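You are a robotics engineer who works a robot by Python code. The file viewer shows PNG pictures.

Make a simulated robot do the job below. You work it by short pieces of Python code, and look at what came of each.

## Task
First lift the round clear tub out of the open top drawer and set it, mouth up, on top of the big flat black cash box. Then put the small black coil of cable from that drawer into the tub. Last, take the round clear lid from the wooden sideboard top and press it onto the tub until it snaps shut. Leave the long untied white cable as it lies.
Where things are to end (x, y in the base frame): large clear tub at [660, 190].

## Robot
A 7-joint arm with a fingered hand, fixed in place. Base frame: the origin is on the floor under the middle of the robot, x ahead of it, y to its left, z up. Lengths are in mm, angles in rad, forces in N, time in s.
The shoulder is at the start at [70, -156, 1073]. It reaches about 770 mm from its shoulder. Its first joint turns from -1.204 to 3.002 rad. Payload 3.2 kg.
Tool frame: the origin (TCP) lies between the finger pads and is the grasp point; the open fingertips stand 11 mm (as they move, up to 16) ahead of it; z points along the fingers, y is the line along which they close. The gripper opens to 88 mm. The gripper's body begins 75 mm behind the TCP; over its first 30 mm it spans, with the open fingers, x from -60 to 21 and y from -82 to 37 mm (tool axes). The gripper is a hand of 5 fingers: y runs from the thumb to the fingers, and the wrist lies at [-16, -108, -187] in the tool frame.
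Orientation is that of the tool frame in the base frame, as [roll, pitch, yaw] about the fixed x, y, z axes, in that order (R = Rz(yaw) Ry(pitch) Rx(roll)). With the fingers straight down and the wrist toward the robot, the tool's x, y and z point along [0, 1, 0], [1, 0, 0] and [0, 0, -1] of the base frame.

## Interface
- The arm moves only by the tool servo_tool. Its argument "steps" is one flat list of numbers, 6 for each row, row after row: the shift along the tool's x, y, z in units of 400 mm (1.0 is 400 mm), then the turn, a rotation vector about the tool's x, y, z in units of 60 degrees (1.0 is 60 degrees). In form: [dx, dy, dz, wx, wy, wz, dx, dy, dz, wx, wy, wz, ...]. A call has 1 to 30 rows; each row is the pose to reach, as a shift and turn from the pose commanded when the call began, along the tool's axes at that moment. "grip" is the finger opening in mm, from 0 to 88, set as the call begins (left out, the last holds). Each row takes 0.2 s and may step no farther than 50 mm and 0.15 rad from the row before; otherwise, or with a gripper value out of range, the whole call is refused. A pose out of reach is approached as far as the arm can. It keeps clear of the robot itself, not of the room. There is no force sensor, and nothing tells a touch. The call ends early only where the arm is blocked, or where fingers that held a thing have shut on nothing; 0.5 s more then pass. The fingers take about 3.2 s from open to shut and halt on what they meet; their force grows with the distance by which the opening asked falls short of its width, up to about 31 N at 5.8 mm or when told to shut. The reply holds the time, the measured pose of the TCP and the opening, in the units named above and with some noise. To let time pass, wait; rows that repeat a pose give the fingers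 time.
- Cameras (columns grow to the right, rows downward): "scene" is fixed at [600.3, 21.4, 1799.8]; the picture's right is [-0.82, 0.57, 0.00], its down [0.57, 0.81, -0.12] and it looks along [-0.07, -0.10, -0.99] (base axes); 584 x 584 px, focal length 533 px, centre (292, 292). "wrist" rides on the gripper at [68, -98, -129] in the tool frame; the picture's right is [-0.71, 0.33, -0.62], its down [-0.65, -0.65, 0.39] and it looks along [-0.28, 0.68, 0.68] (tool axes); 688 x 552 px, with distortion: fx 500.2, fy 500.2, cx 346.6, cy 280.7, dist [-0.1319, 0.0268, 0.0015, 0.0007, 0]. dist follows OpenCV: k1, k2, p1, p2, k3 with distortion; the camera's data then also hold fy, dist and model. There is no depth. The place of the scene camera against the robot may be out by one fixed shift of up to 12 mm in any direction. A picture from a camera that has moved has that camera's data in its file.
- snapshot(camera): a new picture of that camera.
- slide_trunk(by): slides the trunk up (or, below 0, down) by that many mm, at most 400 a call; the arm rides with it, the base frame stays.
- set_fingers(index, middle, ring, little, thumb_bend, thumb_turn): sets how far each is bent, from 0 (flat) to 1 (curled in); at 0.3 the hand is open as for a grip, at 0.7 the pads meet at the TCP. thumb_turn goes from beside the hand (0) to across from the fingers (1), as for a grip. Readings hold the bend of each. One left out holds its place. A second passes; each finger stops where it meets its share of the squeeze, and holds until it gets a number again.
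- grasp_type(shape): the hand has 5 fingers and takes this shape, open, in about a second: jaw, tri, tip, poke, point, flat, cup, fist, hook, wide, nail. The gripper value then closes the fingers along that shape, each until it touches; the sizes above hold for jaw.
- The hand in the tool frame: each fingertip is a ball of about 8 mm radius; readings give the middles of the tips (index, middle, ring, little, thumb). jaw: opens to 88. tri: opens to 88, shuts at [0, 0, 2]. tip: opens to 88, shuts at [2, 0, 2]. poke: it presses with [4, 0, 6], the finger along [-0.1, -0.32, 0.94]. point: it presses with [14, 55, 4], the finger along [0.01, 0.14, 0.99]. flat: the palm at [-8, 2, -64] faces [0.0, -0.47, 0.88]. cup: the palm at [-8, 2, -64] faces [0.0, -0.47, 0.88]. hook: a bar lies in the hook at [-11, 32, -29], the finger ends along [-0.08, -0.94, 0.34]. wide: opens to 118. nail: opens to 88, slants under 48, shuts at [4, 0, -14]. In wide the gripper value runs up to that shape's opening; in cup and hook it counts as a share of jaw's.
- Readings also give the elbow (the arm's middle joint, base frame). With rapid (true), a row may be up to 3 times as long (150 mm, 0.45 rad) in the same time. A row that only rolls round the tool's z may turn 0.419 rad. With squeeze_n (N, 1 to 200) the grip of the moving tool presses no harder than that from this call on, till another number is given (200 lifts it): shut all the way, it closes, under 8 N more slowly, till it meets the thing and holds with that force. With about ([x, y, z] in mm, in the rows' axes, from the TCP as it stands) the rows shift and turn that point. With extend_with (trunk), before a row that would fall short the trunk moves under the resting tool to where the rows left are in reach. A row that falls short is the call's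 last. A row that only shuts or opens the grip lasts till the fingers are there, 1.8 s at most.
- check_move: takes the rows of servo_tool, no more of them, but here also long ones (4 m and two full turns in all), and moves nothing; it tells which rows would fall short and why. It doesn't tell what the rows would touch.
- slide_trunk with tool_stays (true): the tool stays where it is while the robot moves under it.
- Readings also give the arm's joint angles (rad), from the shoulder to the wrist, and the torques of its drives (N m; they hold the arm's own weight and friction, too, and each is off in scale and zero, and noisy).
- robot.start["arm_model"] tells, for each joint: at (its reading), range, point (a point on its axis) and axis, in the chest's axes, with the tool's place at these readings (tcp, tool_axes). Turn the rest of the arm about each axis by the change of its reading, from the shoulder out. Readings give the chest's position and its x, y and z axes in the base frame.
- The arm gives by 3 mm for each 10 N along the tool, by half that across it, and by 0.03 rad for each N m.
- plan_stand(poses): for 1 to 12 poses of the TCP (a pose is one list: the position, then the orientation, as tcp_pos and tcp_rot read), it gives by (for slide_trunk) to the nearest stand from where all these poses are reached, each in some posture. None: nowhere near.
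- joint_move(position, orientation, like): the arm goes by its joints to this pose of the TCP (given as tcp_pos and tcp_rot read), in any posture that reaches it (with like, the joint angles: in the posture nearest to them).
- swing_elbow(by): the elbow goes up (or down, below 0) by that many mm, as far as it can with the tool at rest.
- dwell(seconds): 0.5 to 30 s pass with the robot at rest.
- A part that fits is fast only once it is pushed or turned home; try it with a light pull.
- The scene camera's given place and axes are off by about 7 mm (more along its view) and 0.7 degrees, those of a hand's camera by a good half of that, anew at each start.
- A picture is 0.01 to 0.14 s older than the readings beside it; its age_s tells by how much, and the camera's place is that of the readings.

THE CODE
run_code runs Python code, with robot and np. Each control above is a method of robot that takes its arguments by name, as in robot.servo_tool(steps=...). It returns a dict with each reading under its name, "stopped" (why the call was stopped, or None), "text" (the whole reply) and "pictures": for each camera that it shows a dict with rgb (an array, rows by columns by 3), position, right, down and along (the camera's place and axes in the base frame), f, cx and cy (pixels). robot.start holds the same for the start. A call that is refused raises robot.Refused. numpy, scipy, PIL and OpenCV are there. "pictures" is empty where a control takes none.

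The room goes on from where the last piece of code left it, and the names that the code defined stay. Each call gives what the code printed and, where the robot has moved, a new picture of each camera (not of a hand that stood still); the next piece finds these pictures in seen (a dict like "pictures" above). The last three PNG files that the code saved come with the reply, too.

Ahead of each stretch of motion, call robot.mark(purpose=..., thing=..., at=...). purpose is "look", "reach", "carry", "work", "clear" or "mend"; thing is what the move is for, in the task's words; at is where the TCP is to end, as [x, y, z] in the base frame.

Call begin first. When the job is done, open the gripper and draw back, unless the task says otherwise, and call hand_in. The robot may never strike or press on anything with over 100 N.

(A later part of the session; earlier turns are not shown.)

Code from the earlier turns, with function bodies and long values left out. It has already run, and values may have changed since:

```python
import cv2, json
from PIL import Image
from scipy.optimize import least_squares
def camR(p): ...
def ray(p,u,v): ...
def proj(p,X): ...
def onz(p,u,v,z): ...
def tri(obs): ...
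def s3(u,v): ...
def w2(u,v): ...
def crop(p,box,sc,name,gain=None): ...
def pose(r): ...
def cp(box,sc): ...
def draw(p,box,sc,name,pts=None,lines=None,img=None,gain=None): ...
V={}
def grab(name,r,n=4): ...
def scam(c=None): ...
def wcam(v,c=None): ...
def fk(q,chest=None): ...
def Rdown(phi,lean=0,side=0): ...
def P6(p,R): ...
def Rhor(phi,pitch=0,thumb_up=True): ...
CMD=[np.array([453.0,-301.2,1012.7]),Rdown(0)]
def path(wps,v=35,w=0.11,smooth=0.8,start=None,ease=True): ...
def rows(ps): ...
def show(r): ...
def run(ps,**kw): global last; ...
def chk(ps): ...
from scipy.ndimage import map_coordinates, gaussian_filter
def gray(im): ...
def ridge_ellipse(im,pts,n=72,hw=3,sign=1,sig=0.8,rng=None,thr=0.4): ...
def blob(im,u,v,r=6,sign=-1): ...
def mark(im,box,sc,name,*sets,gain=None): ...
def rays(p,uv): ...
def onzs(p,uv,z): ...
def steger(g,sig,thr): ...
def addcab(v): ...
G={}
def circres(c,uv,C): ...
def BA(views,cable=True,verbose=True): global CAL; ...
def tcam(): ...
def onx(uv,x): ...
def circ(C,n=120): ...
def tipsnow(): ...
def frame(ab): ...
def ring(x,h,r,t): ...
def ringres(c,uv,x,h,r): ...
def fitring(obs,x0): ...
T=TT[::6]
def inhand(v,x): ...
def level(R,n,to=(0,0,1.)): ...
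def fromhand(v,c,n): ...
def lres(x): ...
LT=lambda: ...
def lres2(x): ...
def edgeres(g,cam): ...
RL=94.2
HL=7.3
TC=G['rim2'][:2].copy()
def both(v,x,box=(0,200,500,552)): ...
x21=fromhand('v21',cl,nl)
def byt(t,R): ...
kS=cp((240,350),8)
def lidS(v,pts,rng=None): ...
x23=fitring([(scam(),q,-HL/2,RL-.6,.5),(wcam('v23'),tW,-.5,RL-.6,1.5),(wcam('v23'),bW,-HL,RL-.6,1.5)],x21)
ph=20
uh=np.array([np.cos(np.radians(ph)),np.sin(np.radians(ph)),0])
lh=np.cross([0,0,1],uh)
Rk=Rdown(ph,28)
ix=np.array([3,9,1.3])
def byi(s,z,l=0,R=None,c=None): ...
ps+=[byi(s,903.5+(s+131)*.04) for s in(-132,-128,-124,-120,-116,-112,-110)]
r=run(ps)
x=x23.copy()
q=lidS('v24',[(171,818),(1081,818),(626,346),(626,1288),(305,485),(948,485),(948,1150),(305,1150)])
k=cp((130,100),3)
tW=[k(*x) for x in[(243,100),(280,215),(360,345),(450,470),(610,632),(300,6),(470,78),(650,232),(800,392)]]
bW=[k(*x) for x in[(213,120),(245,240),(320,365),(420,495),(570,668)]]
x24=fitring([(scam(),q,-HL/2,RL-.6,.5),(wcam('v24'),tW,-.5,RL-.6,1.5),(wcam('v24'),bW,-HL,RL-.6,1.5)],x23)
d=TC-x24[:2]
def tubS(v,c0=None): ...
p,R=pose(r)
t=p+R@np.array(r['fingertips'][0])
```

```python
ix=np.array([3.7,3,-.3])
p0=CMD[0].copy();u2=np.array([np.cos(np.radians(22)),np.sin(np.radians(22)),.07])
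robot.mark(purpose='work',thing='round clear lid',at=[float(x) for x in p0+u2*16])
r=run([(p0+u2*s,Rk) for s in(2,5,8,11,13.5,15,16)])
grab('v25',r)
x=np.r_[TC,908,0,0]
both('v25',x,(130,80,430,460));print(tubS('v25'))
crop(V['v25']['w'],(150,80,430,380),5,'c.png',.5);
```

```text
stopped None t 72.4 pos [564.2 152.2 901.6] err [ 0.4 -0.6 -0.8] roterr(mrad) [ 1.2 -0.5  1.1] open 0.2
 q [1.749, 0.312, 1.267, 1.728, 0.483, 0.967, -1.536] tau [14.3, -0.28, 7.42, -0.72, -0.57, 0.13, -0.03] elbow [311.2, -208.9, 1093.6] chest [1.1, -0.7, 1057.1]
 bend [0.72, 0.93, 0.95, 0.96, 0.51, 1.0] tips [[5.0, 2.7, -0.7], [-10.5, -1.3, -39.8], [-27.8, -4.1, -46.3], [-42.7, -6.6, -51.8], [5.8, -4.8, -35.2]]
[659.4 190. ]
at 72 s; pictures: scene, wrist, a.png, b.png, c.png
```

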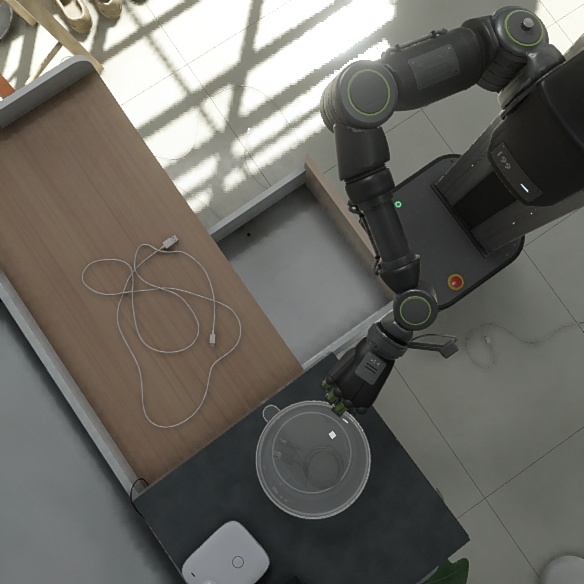

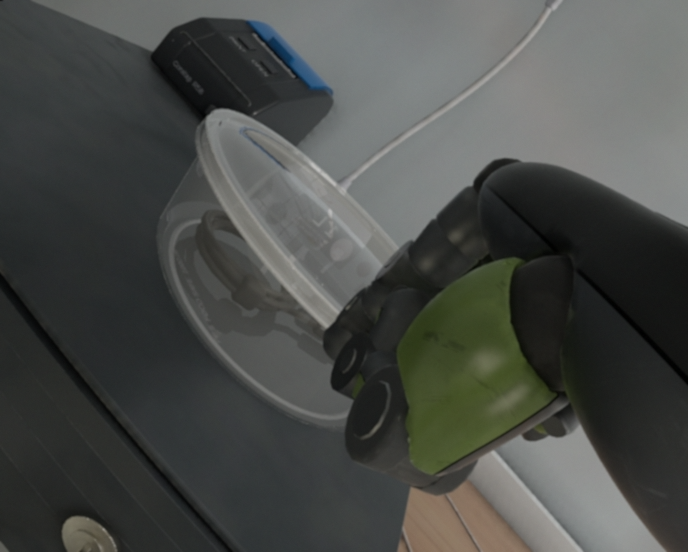

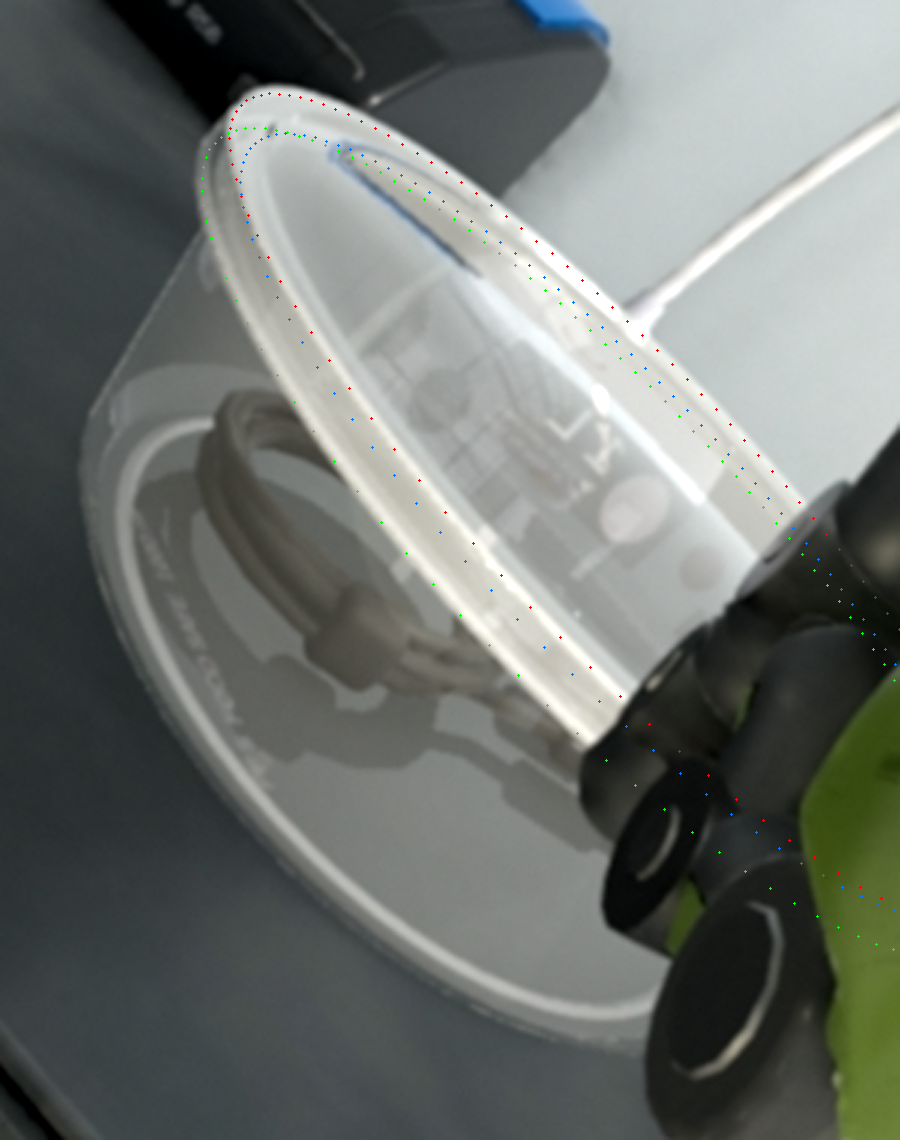

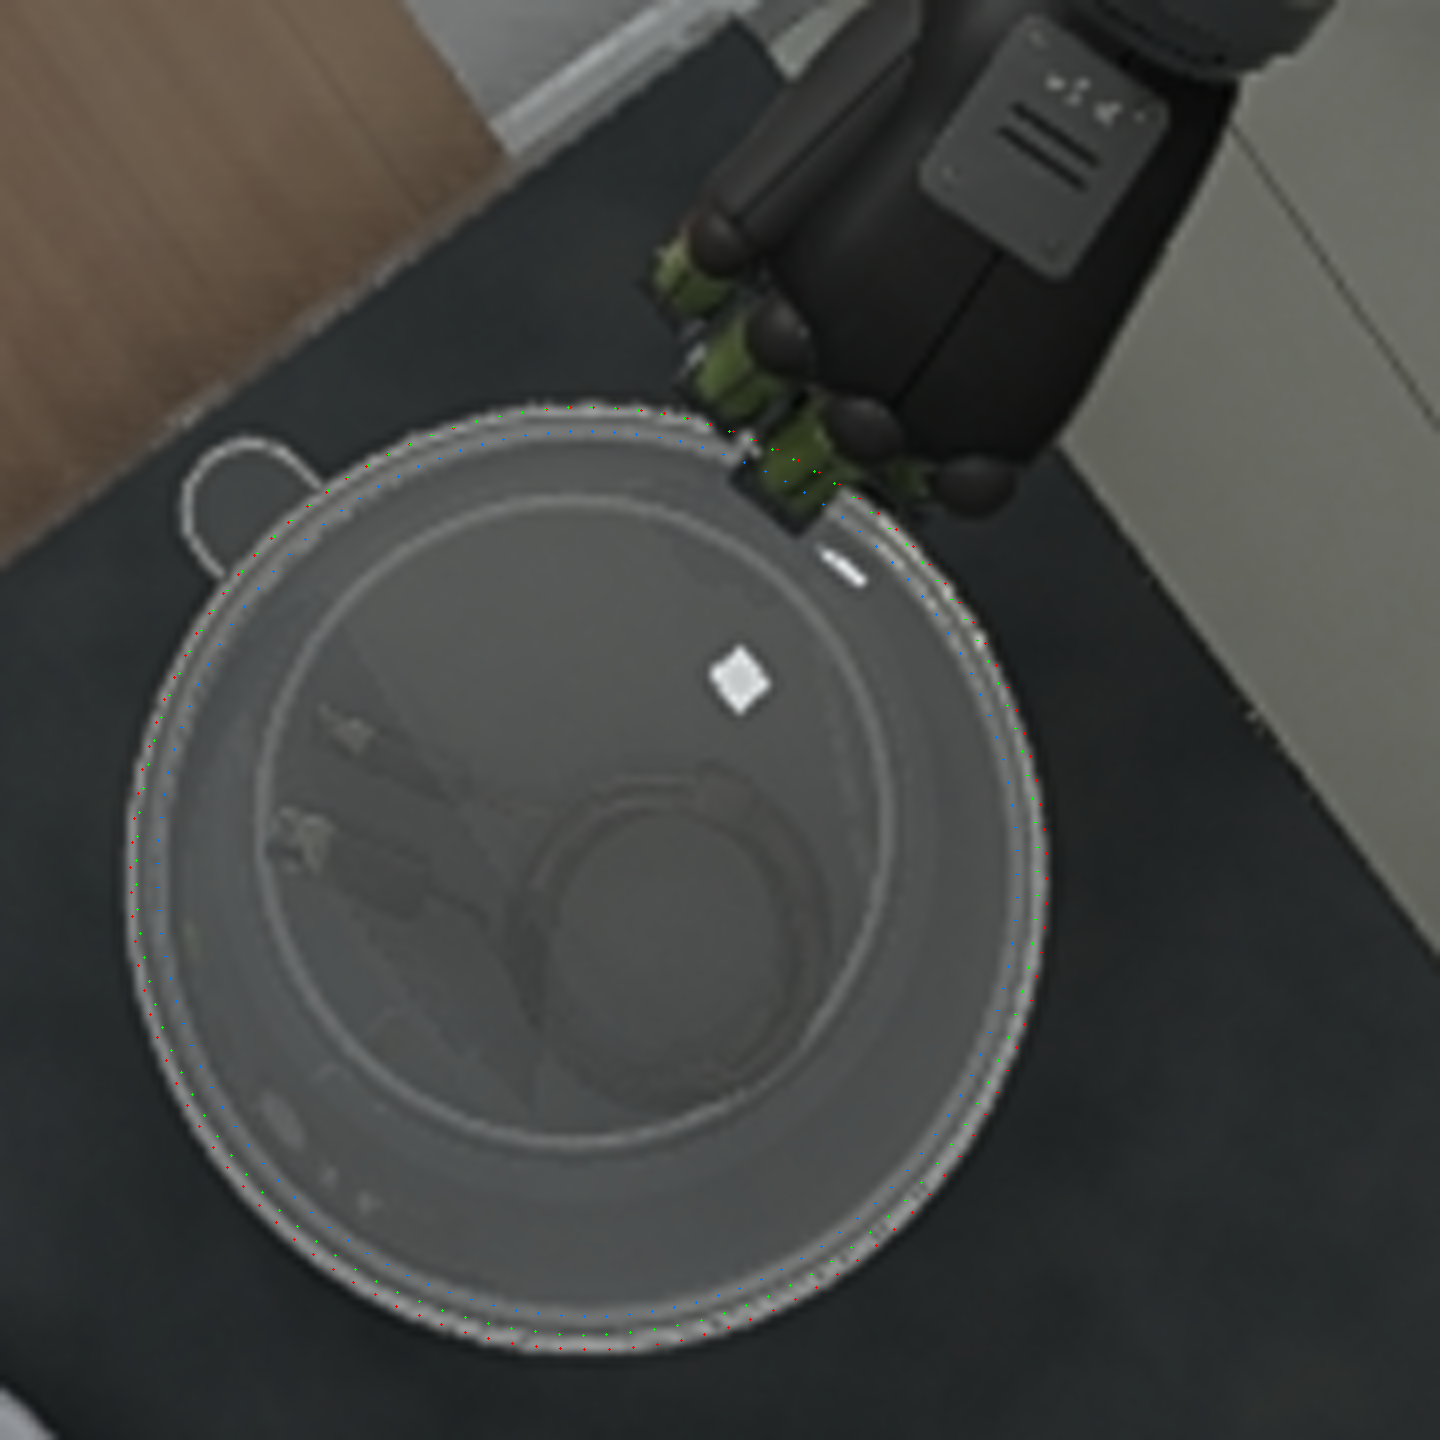

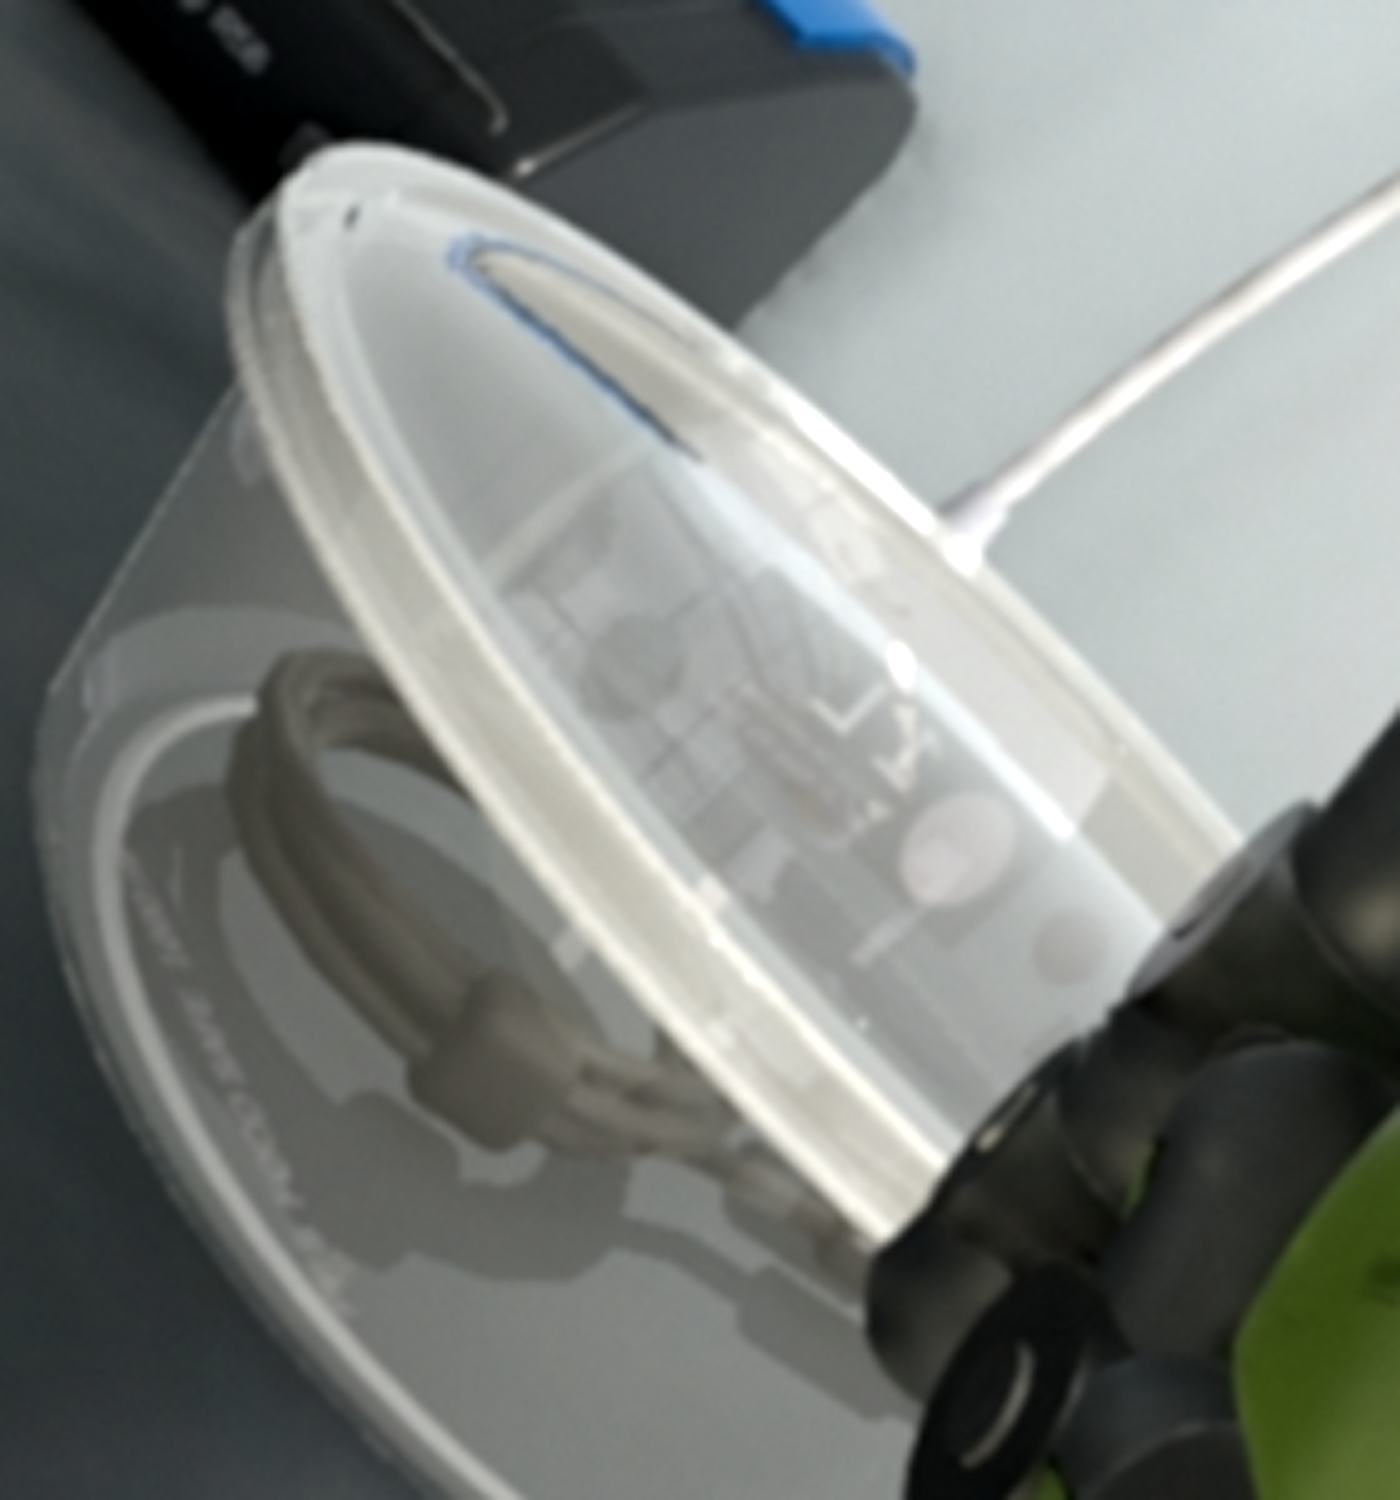

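```python
k=cp((150,80),5)
q=lidS('v25',[(132,878),(1042,878),(587,408),(587,1348),(265,546),(909,546),(909,1210),(265,1210)],rng=lambda u,v:not(325<u<350 and v<420))
tW=[k(*x) for x in[(285,230),(325,390),(440,600),(600,820),(760,1005),(915,1160),(370,147),(520,195),(700,320),(900,490),(1200,790)]]
bW=[k(*x) for x in[(231,300),(275,450),(380,650),(520,850),(700,1055),(870,1225)]]
x25=fitring([(scam(),q,-HL/2,RL-.6,.5),(wcam('v25'),tW,-.5,RL-.6,1.5),(wcam('v25'),bW,-HL,RL-.6,1.5)],x)
Rz=Rdown(25,20)
robot.mark(purpose='reach',thing='round clear lid',at=[float(x) for x in byi(0,918,R=Rz)[0]])
ps=[byi(-103,905),byi(-106,914)]
ps+=path([byi(-98,942),byi(-12,942,R=Rz),byi(0,923,R=Rz)],v=22,smooth=.7,start=ps[-1])[1:]
chk(ps+[byi(0,900,R=Rz)]);print(np.array([[(p+R@ix-np.r_[TC,0])@uh,(p+R@ix)[2]] for p,R in ps]))
r=run(ps)
grab('v26',r)
both('v26',x25,(130,80,630,552))
```

```text
centre [659.8 190.2 908.6] tilt deg [ 0.4 -0.7] sd [0.2 0.2 0.5] [0.4 0.3] rms 0.4504058360268982
11 every row is in reach
fingertips at the last pose, as now bent (base frame): [[658.0, 191.0, 900.0], [650.0, 170.0, 935.0], [653.0, 152.0, 941.0], [655.0, 136.0, 945.0], [641.0, 184.0, 929.0]]
[[-103.   905. ]
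 [-106.   914. ]
 [-100.4  931.2]
 [ -87.9  941.1]
 [ -68.4  942. ]
 [ -48.2  942. ]
 [ -28.1  942. ]
 [ -11.1  936.5]
 [  -2.5  926.9]
 [   0.   923. ]]
stopped None t 75.0 pos [659.1 187.1 920.8] err [ 0.7  1.4 -0.9] roterr(mrad) [ 1.7  3.5 -4.1] open 0.2
 q [1.728, -0.005, 1.314, 0.976, 1.112, 0.654, -2.22] tau [16.48, 0.07, 5.88, -0.98, -0.28, -0.52, -0.01] elbow [316.1, -128.1, 1088.8] chest [1.4, -0.4, 1056.8]
 bend [0.72, 0.93, 0.95, 0.96, 0.51, 1.0] tips [[5.0, 2.7, -0.7], [-10.5, -1.3, -39.8], [-27.8, -4.1, -46.3], [-42.7, -6.6, -51.8], [5.8, -4.8, -35.2]]
at 75 s; pictures: scene, wrist, a.png, b.png
```

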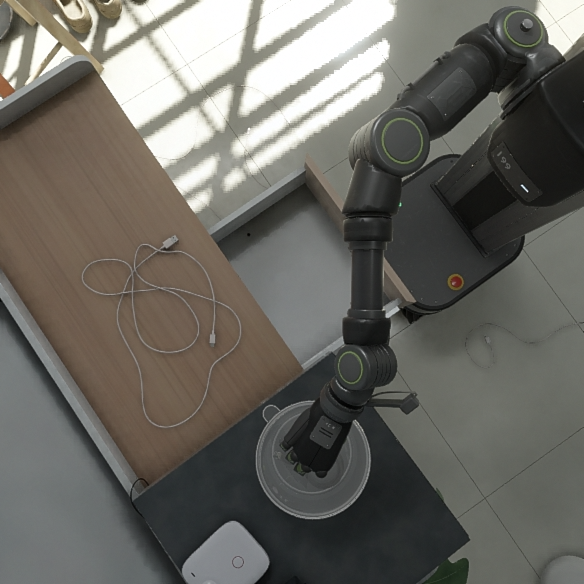

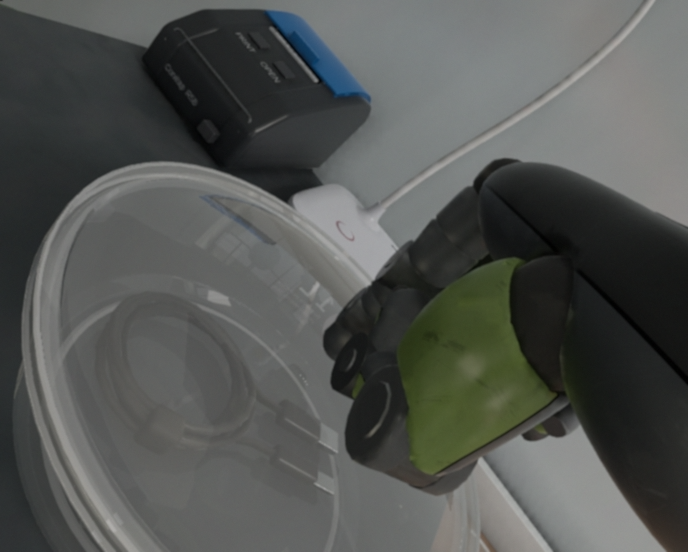

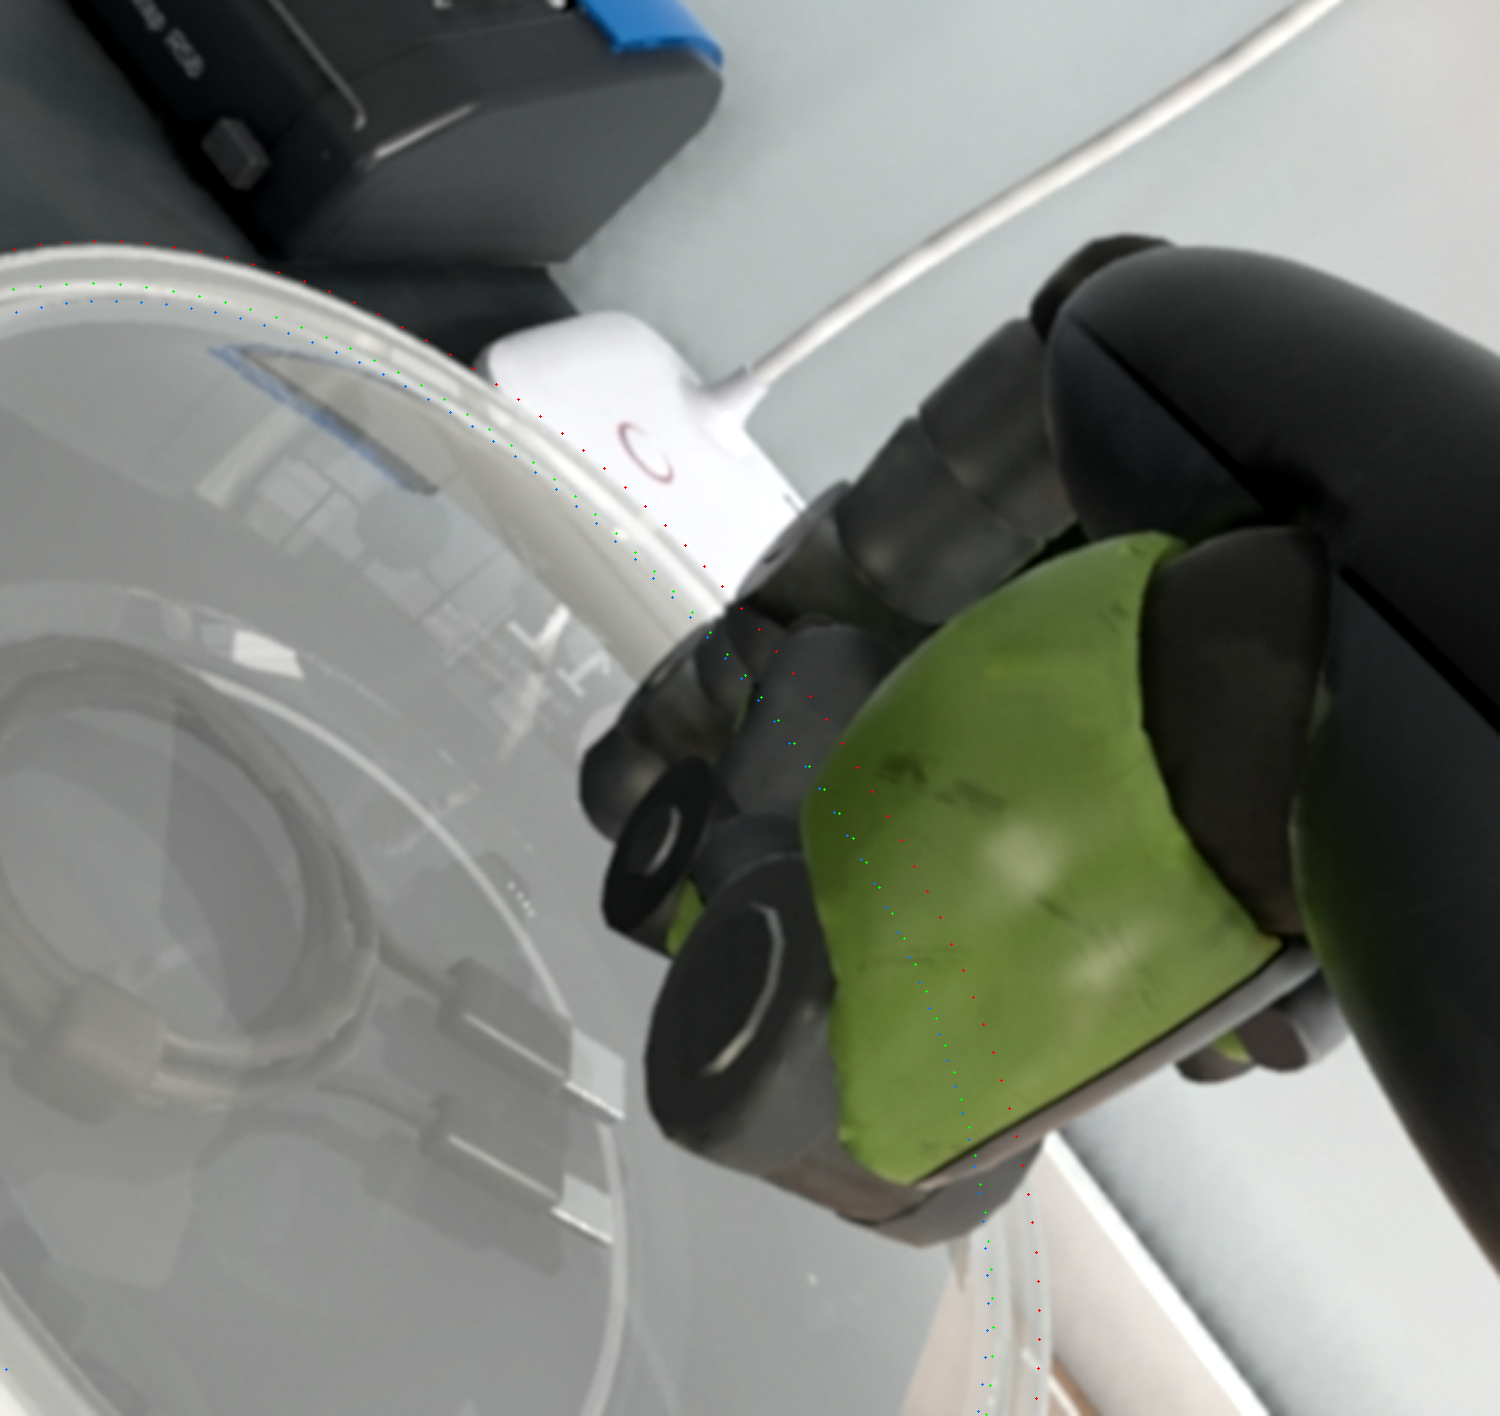

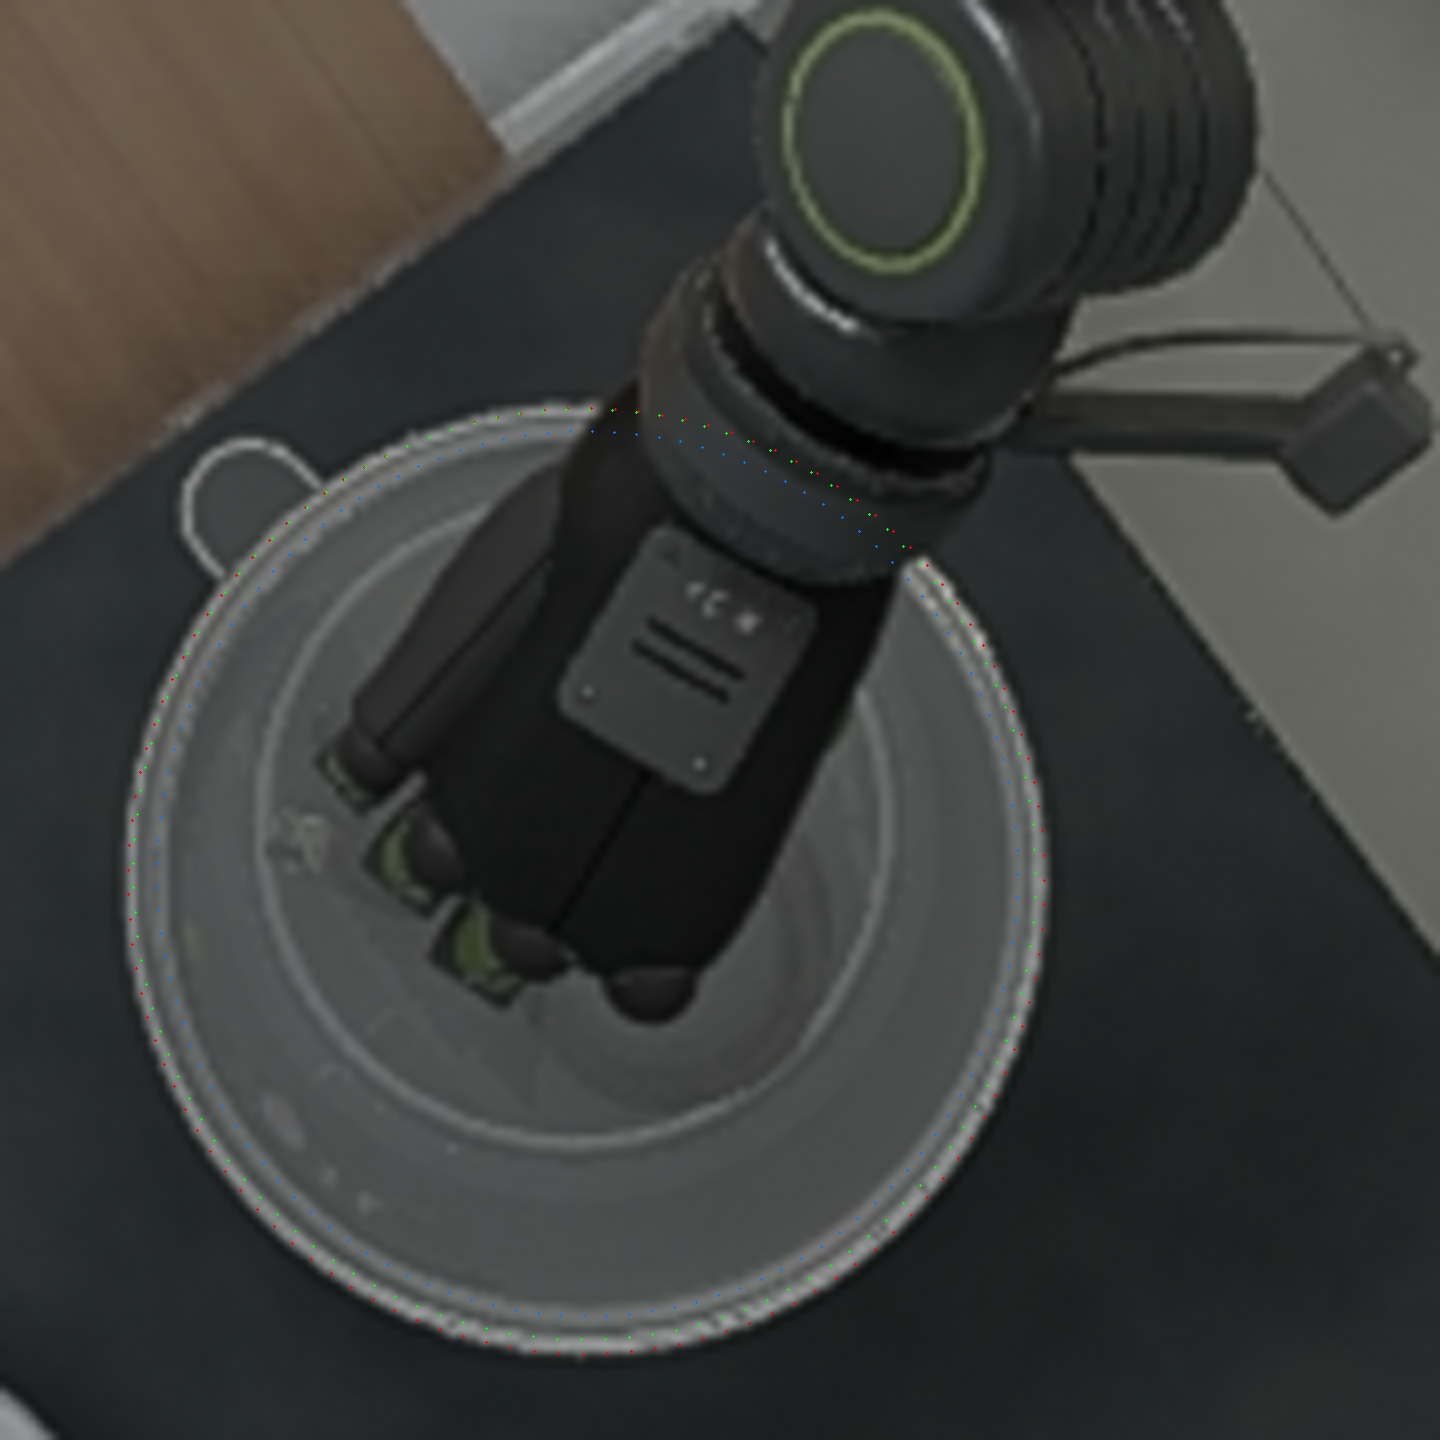

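```python
tau0=V['v26']['tau']
def force(r,t0=None):
    p,R,pts,axs=fk(r['joint angles'],r['chest position']);t=p+R@np.array(r['fingertips'][0])
    J=np.array([np.cross(axs[i],(t-pts[i])/1000) for i in range(7)]);dt=np.array(r['joint torques'])-(tau0 if t0 is None else t0)
    w=1/np.array([1,1,.5,.5,.15,.15,.1]);F=np.linalg.lstsq(J*w[:,None],-dt*w,rcond=None)[0]
    p,R=pose(r);print('F on hand',F,'tip',p+R@np.array(r['fingertips'][0]));return F
robot.mark(purpose='work',thing='round clear lid',at=[float(x) for x in byi(0,915,R=Rz)[0]])
r=run([byi(0,z,R=Rz) for z in(920.5,918,915.5,913,911,909,907.5)])
force(r);grab('v27',r)
L=[ring(x25,0,RL,T),ring(x25,-HL,RL-.7,T),circ(G['bot2'])]
draw(wcam('v26'),(0,140,400,552),3,'a.png',None,L,img=V['v26']['w'],gain=.5)
draw(wcam('v27'),(0,140,400,552),3,'b.png',None,L,img=V['v27']['w'],gain=.5)
```

```text
stopped None t 76.7 pos [659.1 184.9 912.3] err [ 0.7 -0.8  6.1] roterr(mrad) [11.8 -1.7 -1.2] open 0.2
 q [1.71, -0.007, 1.297, 0.977, 1.079, 0.634, -2.185] tau [11.5, 0.3, 3.64, -0.02, 0.12, 0.21, -0.15] elbow [315.0, -128.0, 1085.5] chest [-0.7, -1.2, 1057.3]
 bend [0.72, 0.93, 0.95, 0.96, 0.51, 1.0] tips [[4.0, 3.1, -1.2], [-10.5, -1.3, -39.8], [-27.8, -4.1, -46.3], [-42.7, -6.6, -51.8], [5.8, -4.8, -35.2]]
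F on hand [-0.8 -0.4  7.5] tip [659.7 189.6 914.5]
at 77 s; pictures: scene, wrist, a.png, b.png
```

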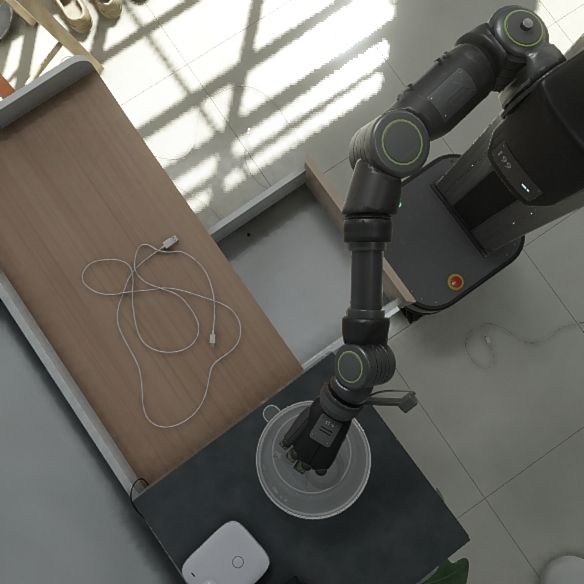

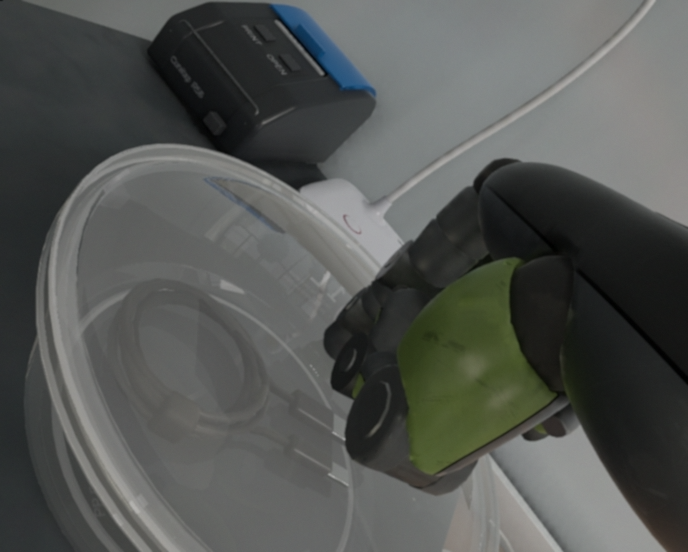

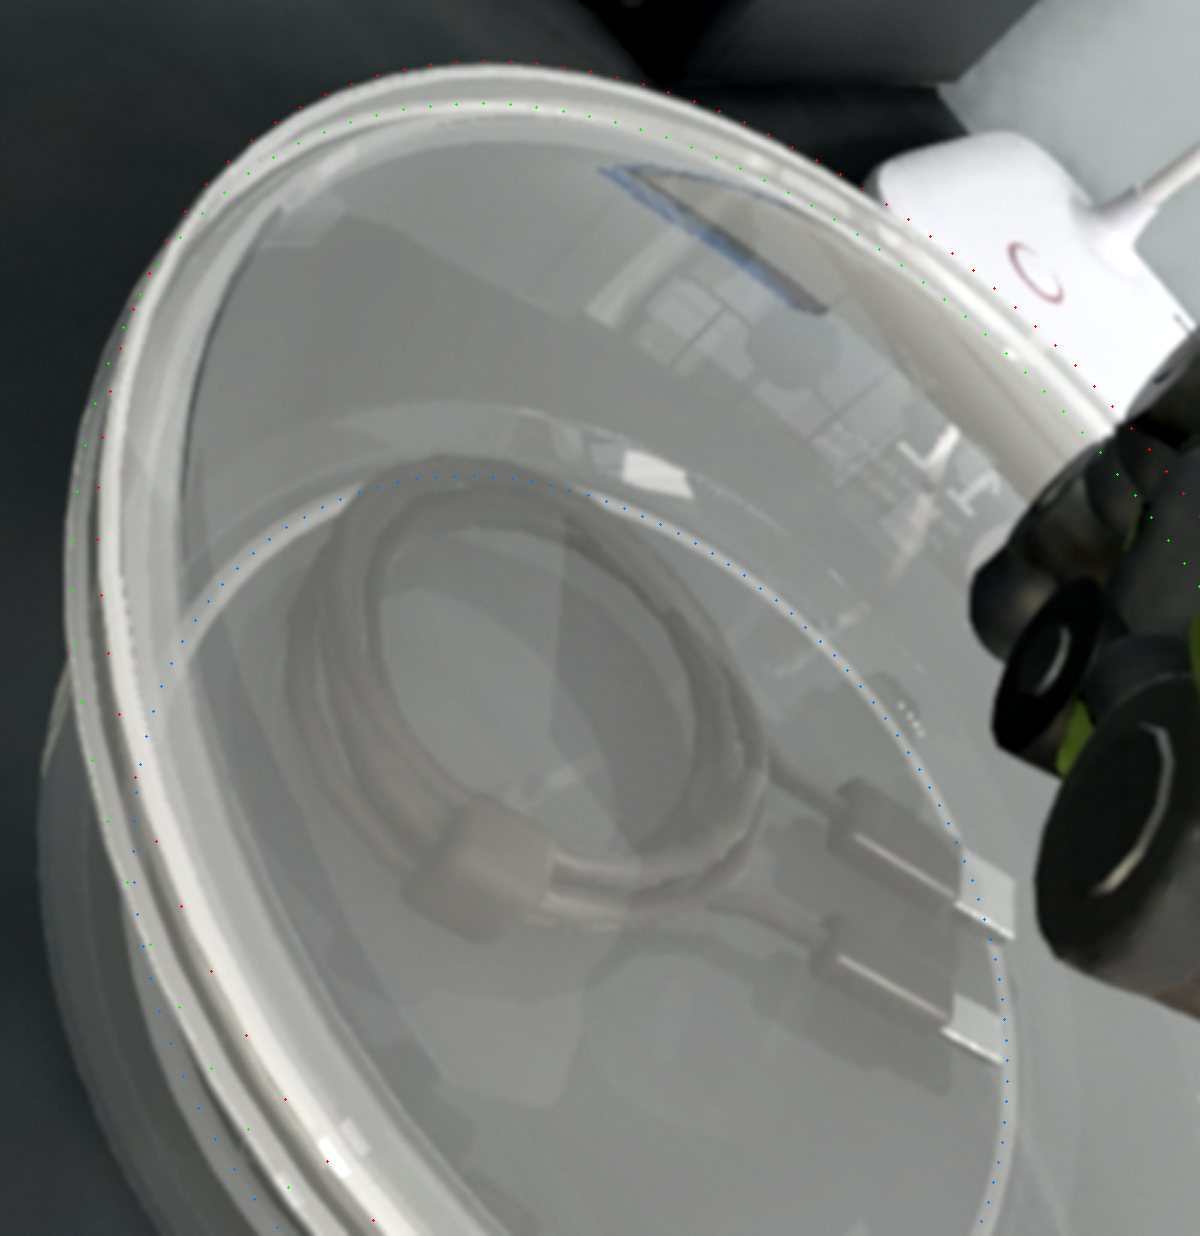

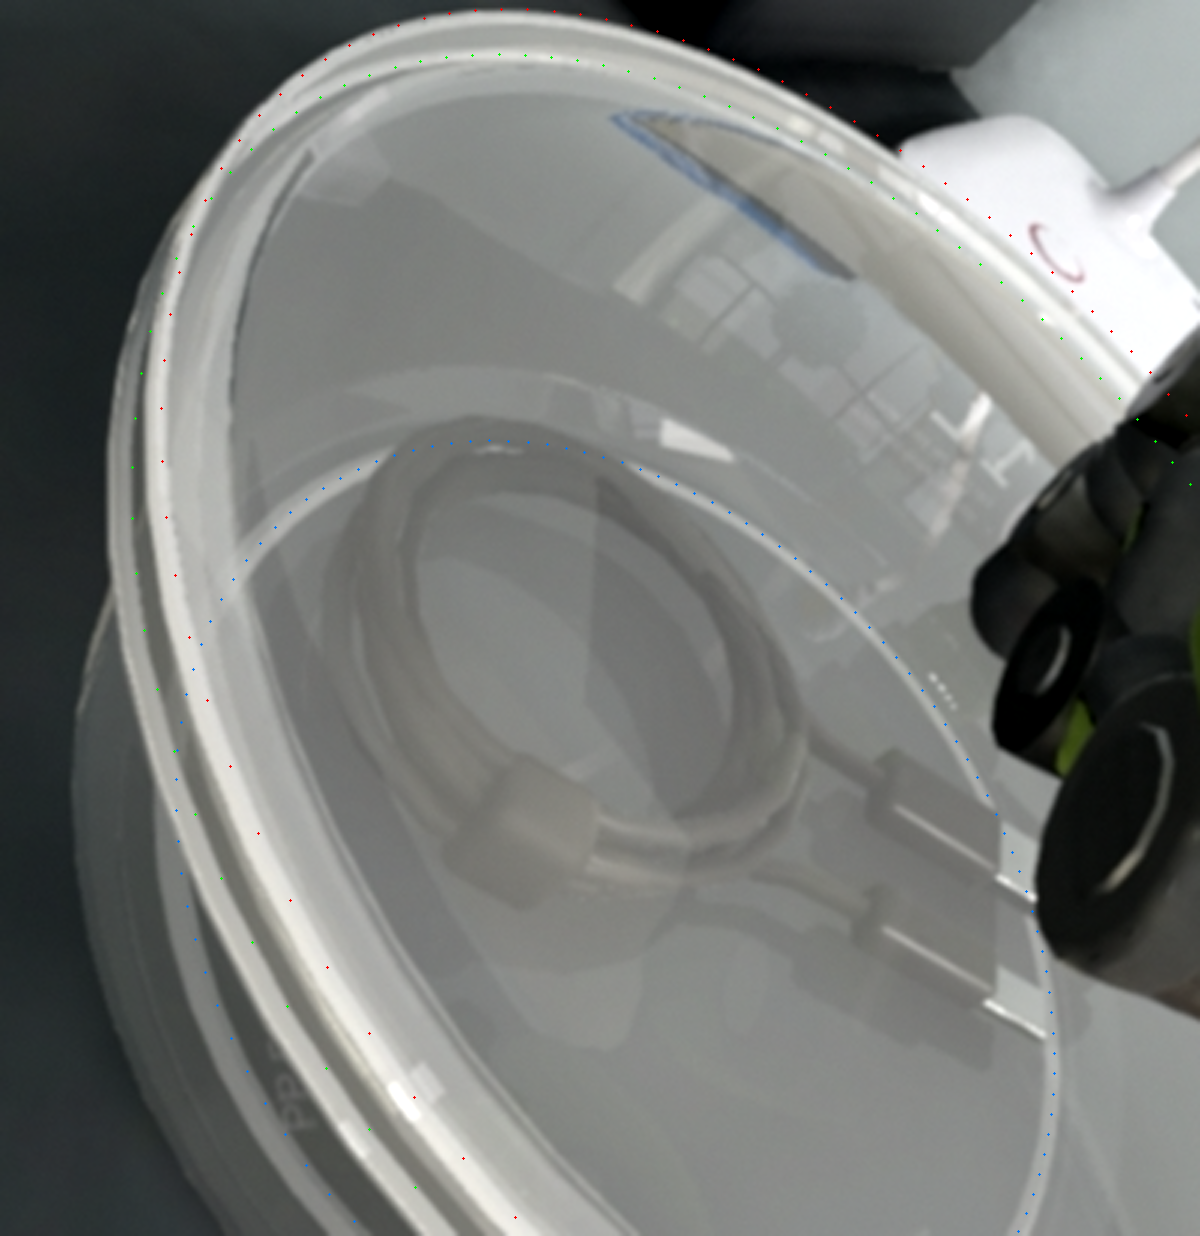

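```python
r=run([byi(0,z,R=Rz) for z in(905,902,899,896.5,895)])
force(r);grab('v28',r)
draw(wcam('v28'),(0,130,400,552),3,'b.png',None,L,img=V['v28']['w'],gain=.5)
```

```text
stopped None t 77.8 pos [656.7 184.5 911.4] err [-1.7 -1.2 17.7] roterr(mrad) [ 17.6 -18.9  -1.2] open 0.2
 q [1.705, -0.005, 1.288, 0.983, 1.051, 0.614, -2.155] tau [1.16, -0.68, -0.5, 1.67, 0.84, 1.49, -0.4] elbow [316.0, -128.4, 1084.0] chest [-3.8, -1.9, 1056.8]
 bend [0.71, 0.93, 0.95, 0.96, 0.51, 1.0] tips [[3.9, 4.2, -1.2], [-10.5, -1.3, -39.8], [-27.8, -4.1, -46.3], [-42.7, -6.6, -51.8], [5.8, -4.8, -35.2]]
F on hand [-4.2 -2.9 23. ] tip [658.2 189.5 914.1]
at 78 s; pictures: scene, wrist, b.png
```

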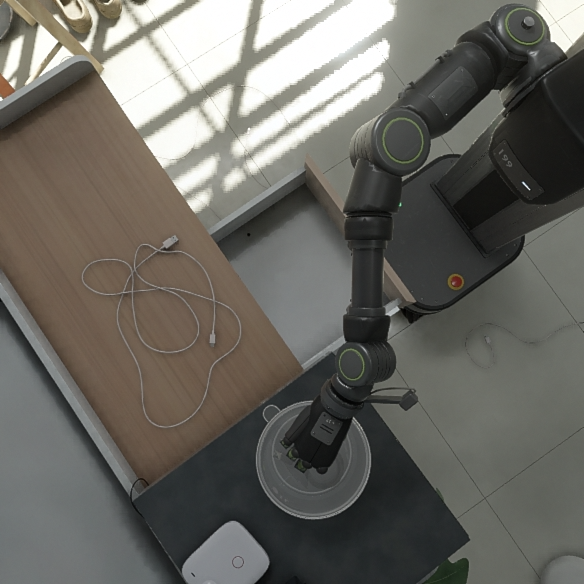

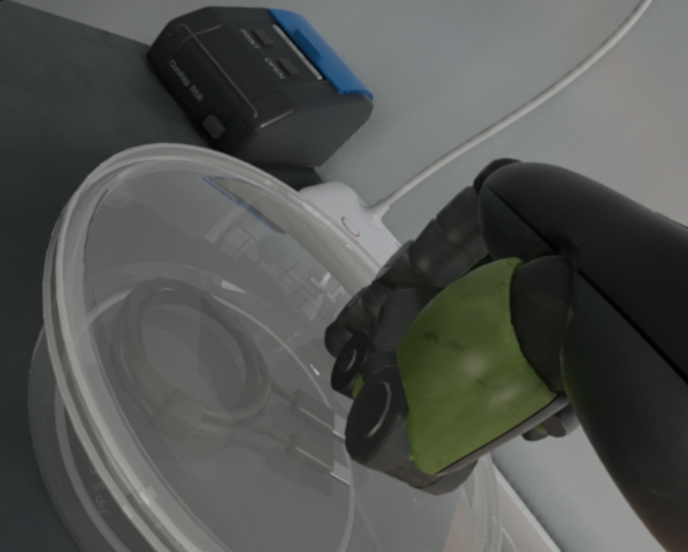

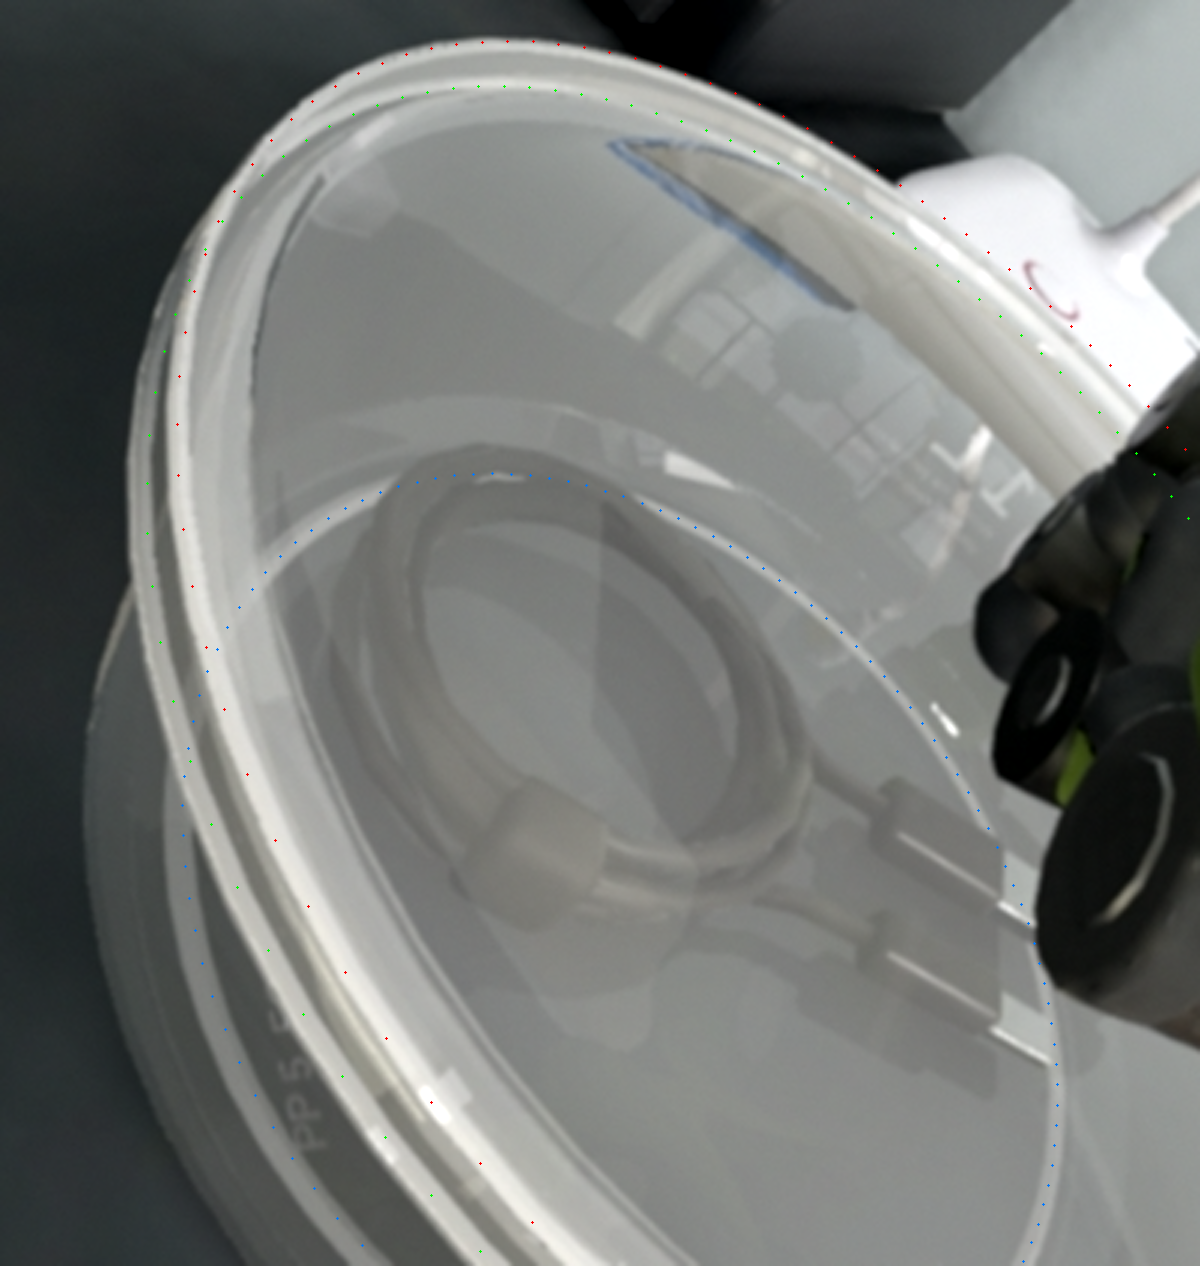

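```python
def shift(A,B,box):
    x0,y0,x1,y1=box;ga=gaussian_filter(gray(A),1.0);gb=gaussian_filter(gray(B),1.0);yy,xx=np.mgrid[y0:y1,x0:x1]
    f=lambda s:(map_coordinates(gb,[yy+s[1],xx+s[0]],order=3)*s[2]+s[3]-ga[y0:y1,x0:x1]).ravel()
    return np.round(least_squares(f,[0,0,1,0]).x[:2],2).tolist()
BOX=dict(tab=(259,401,284,424),left=(252,440,259,480),bottom=(295,516,330,524),right=(368,445,375,480))
for v in['v26','v27','v28']:
    print(v,{k:shift(V['v25']['s'],V[v]['s'],b) for k,b in BOX.items()},tubS(v))
D=lambda A,B:np.clip(128+4*(gray(B)*np.median(gray(A)[530:580,300:400])/np.median(gray(B)[530:580,300:400])-gray(A)),0,255)[390:530,245:385]
Image.fromarray(cv2.resize(np.hstack([D(V['v25']['s'],V['v26']['s']),D(V['v26']['s'],V['v27']['s']),D(V['v27']['s'],V['v28']['s'])]),None,fx=4,fy=4).astype(np.uint8)).save('a.png')
```

```text
v26 {'tab': [-0.0, 0.03], 'left': [-0.0, 0.38], 'bottom': [-0.01, 0.06], 'right': [0.0, -0.0]} [659.5 190. ]
v27 {'tab': [0.1, 0.0], 'left': [0.22, 0.11], 'bottom': [0.0, 0.01], 'right': [0.24, 0.1]} [659.6 190.1]
v28 {'tab': [0.12, 0.02], 'left': [0.2, 0.04], 'bottom': [-0.0, 0.02], 'right': [0.16, 0.12]} [659.5 190.1]
at 78 s; pictures: a.png
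```

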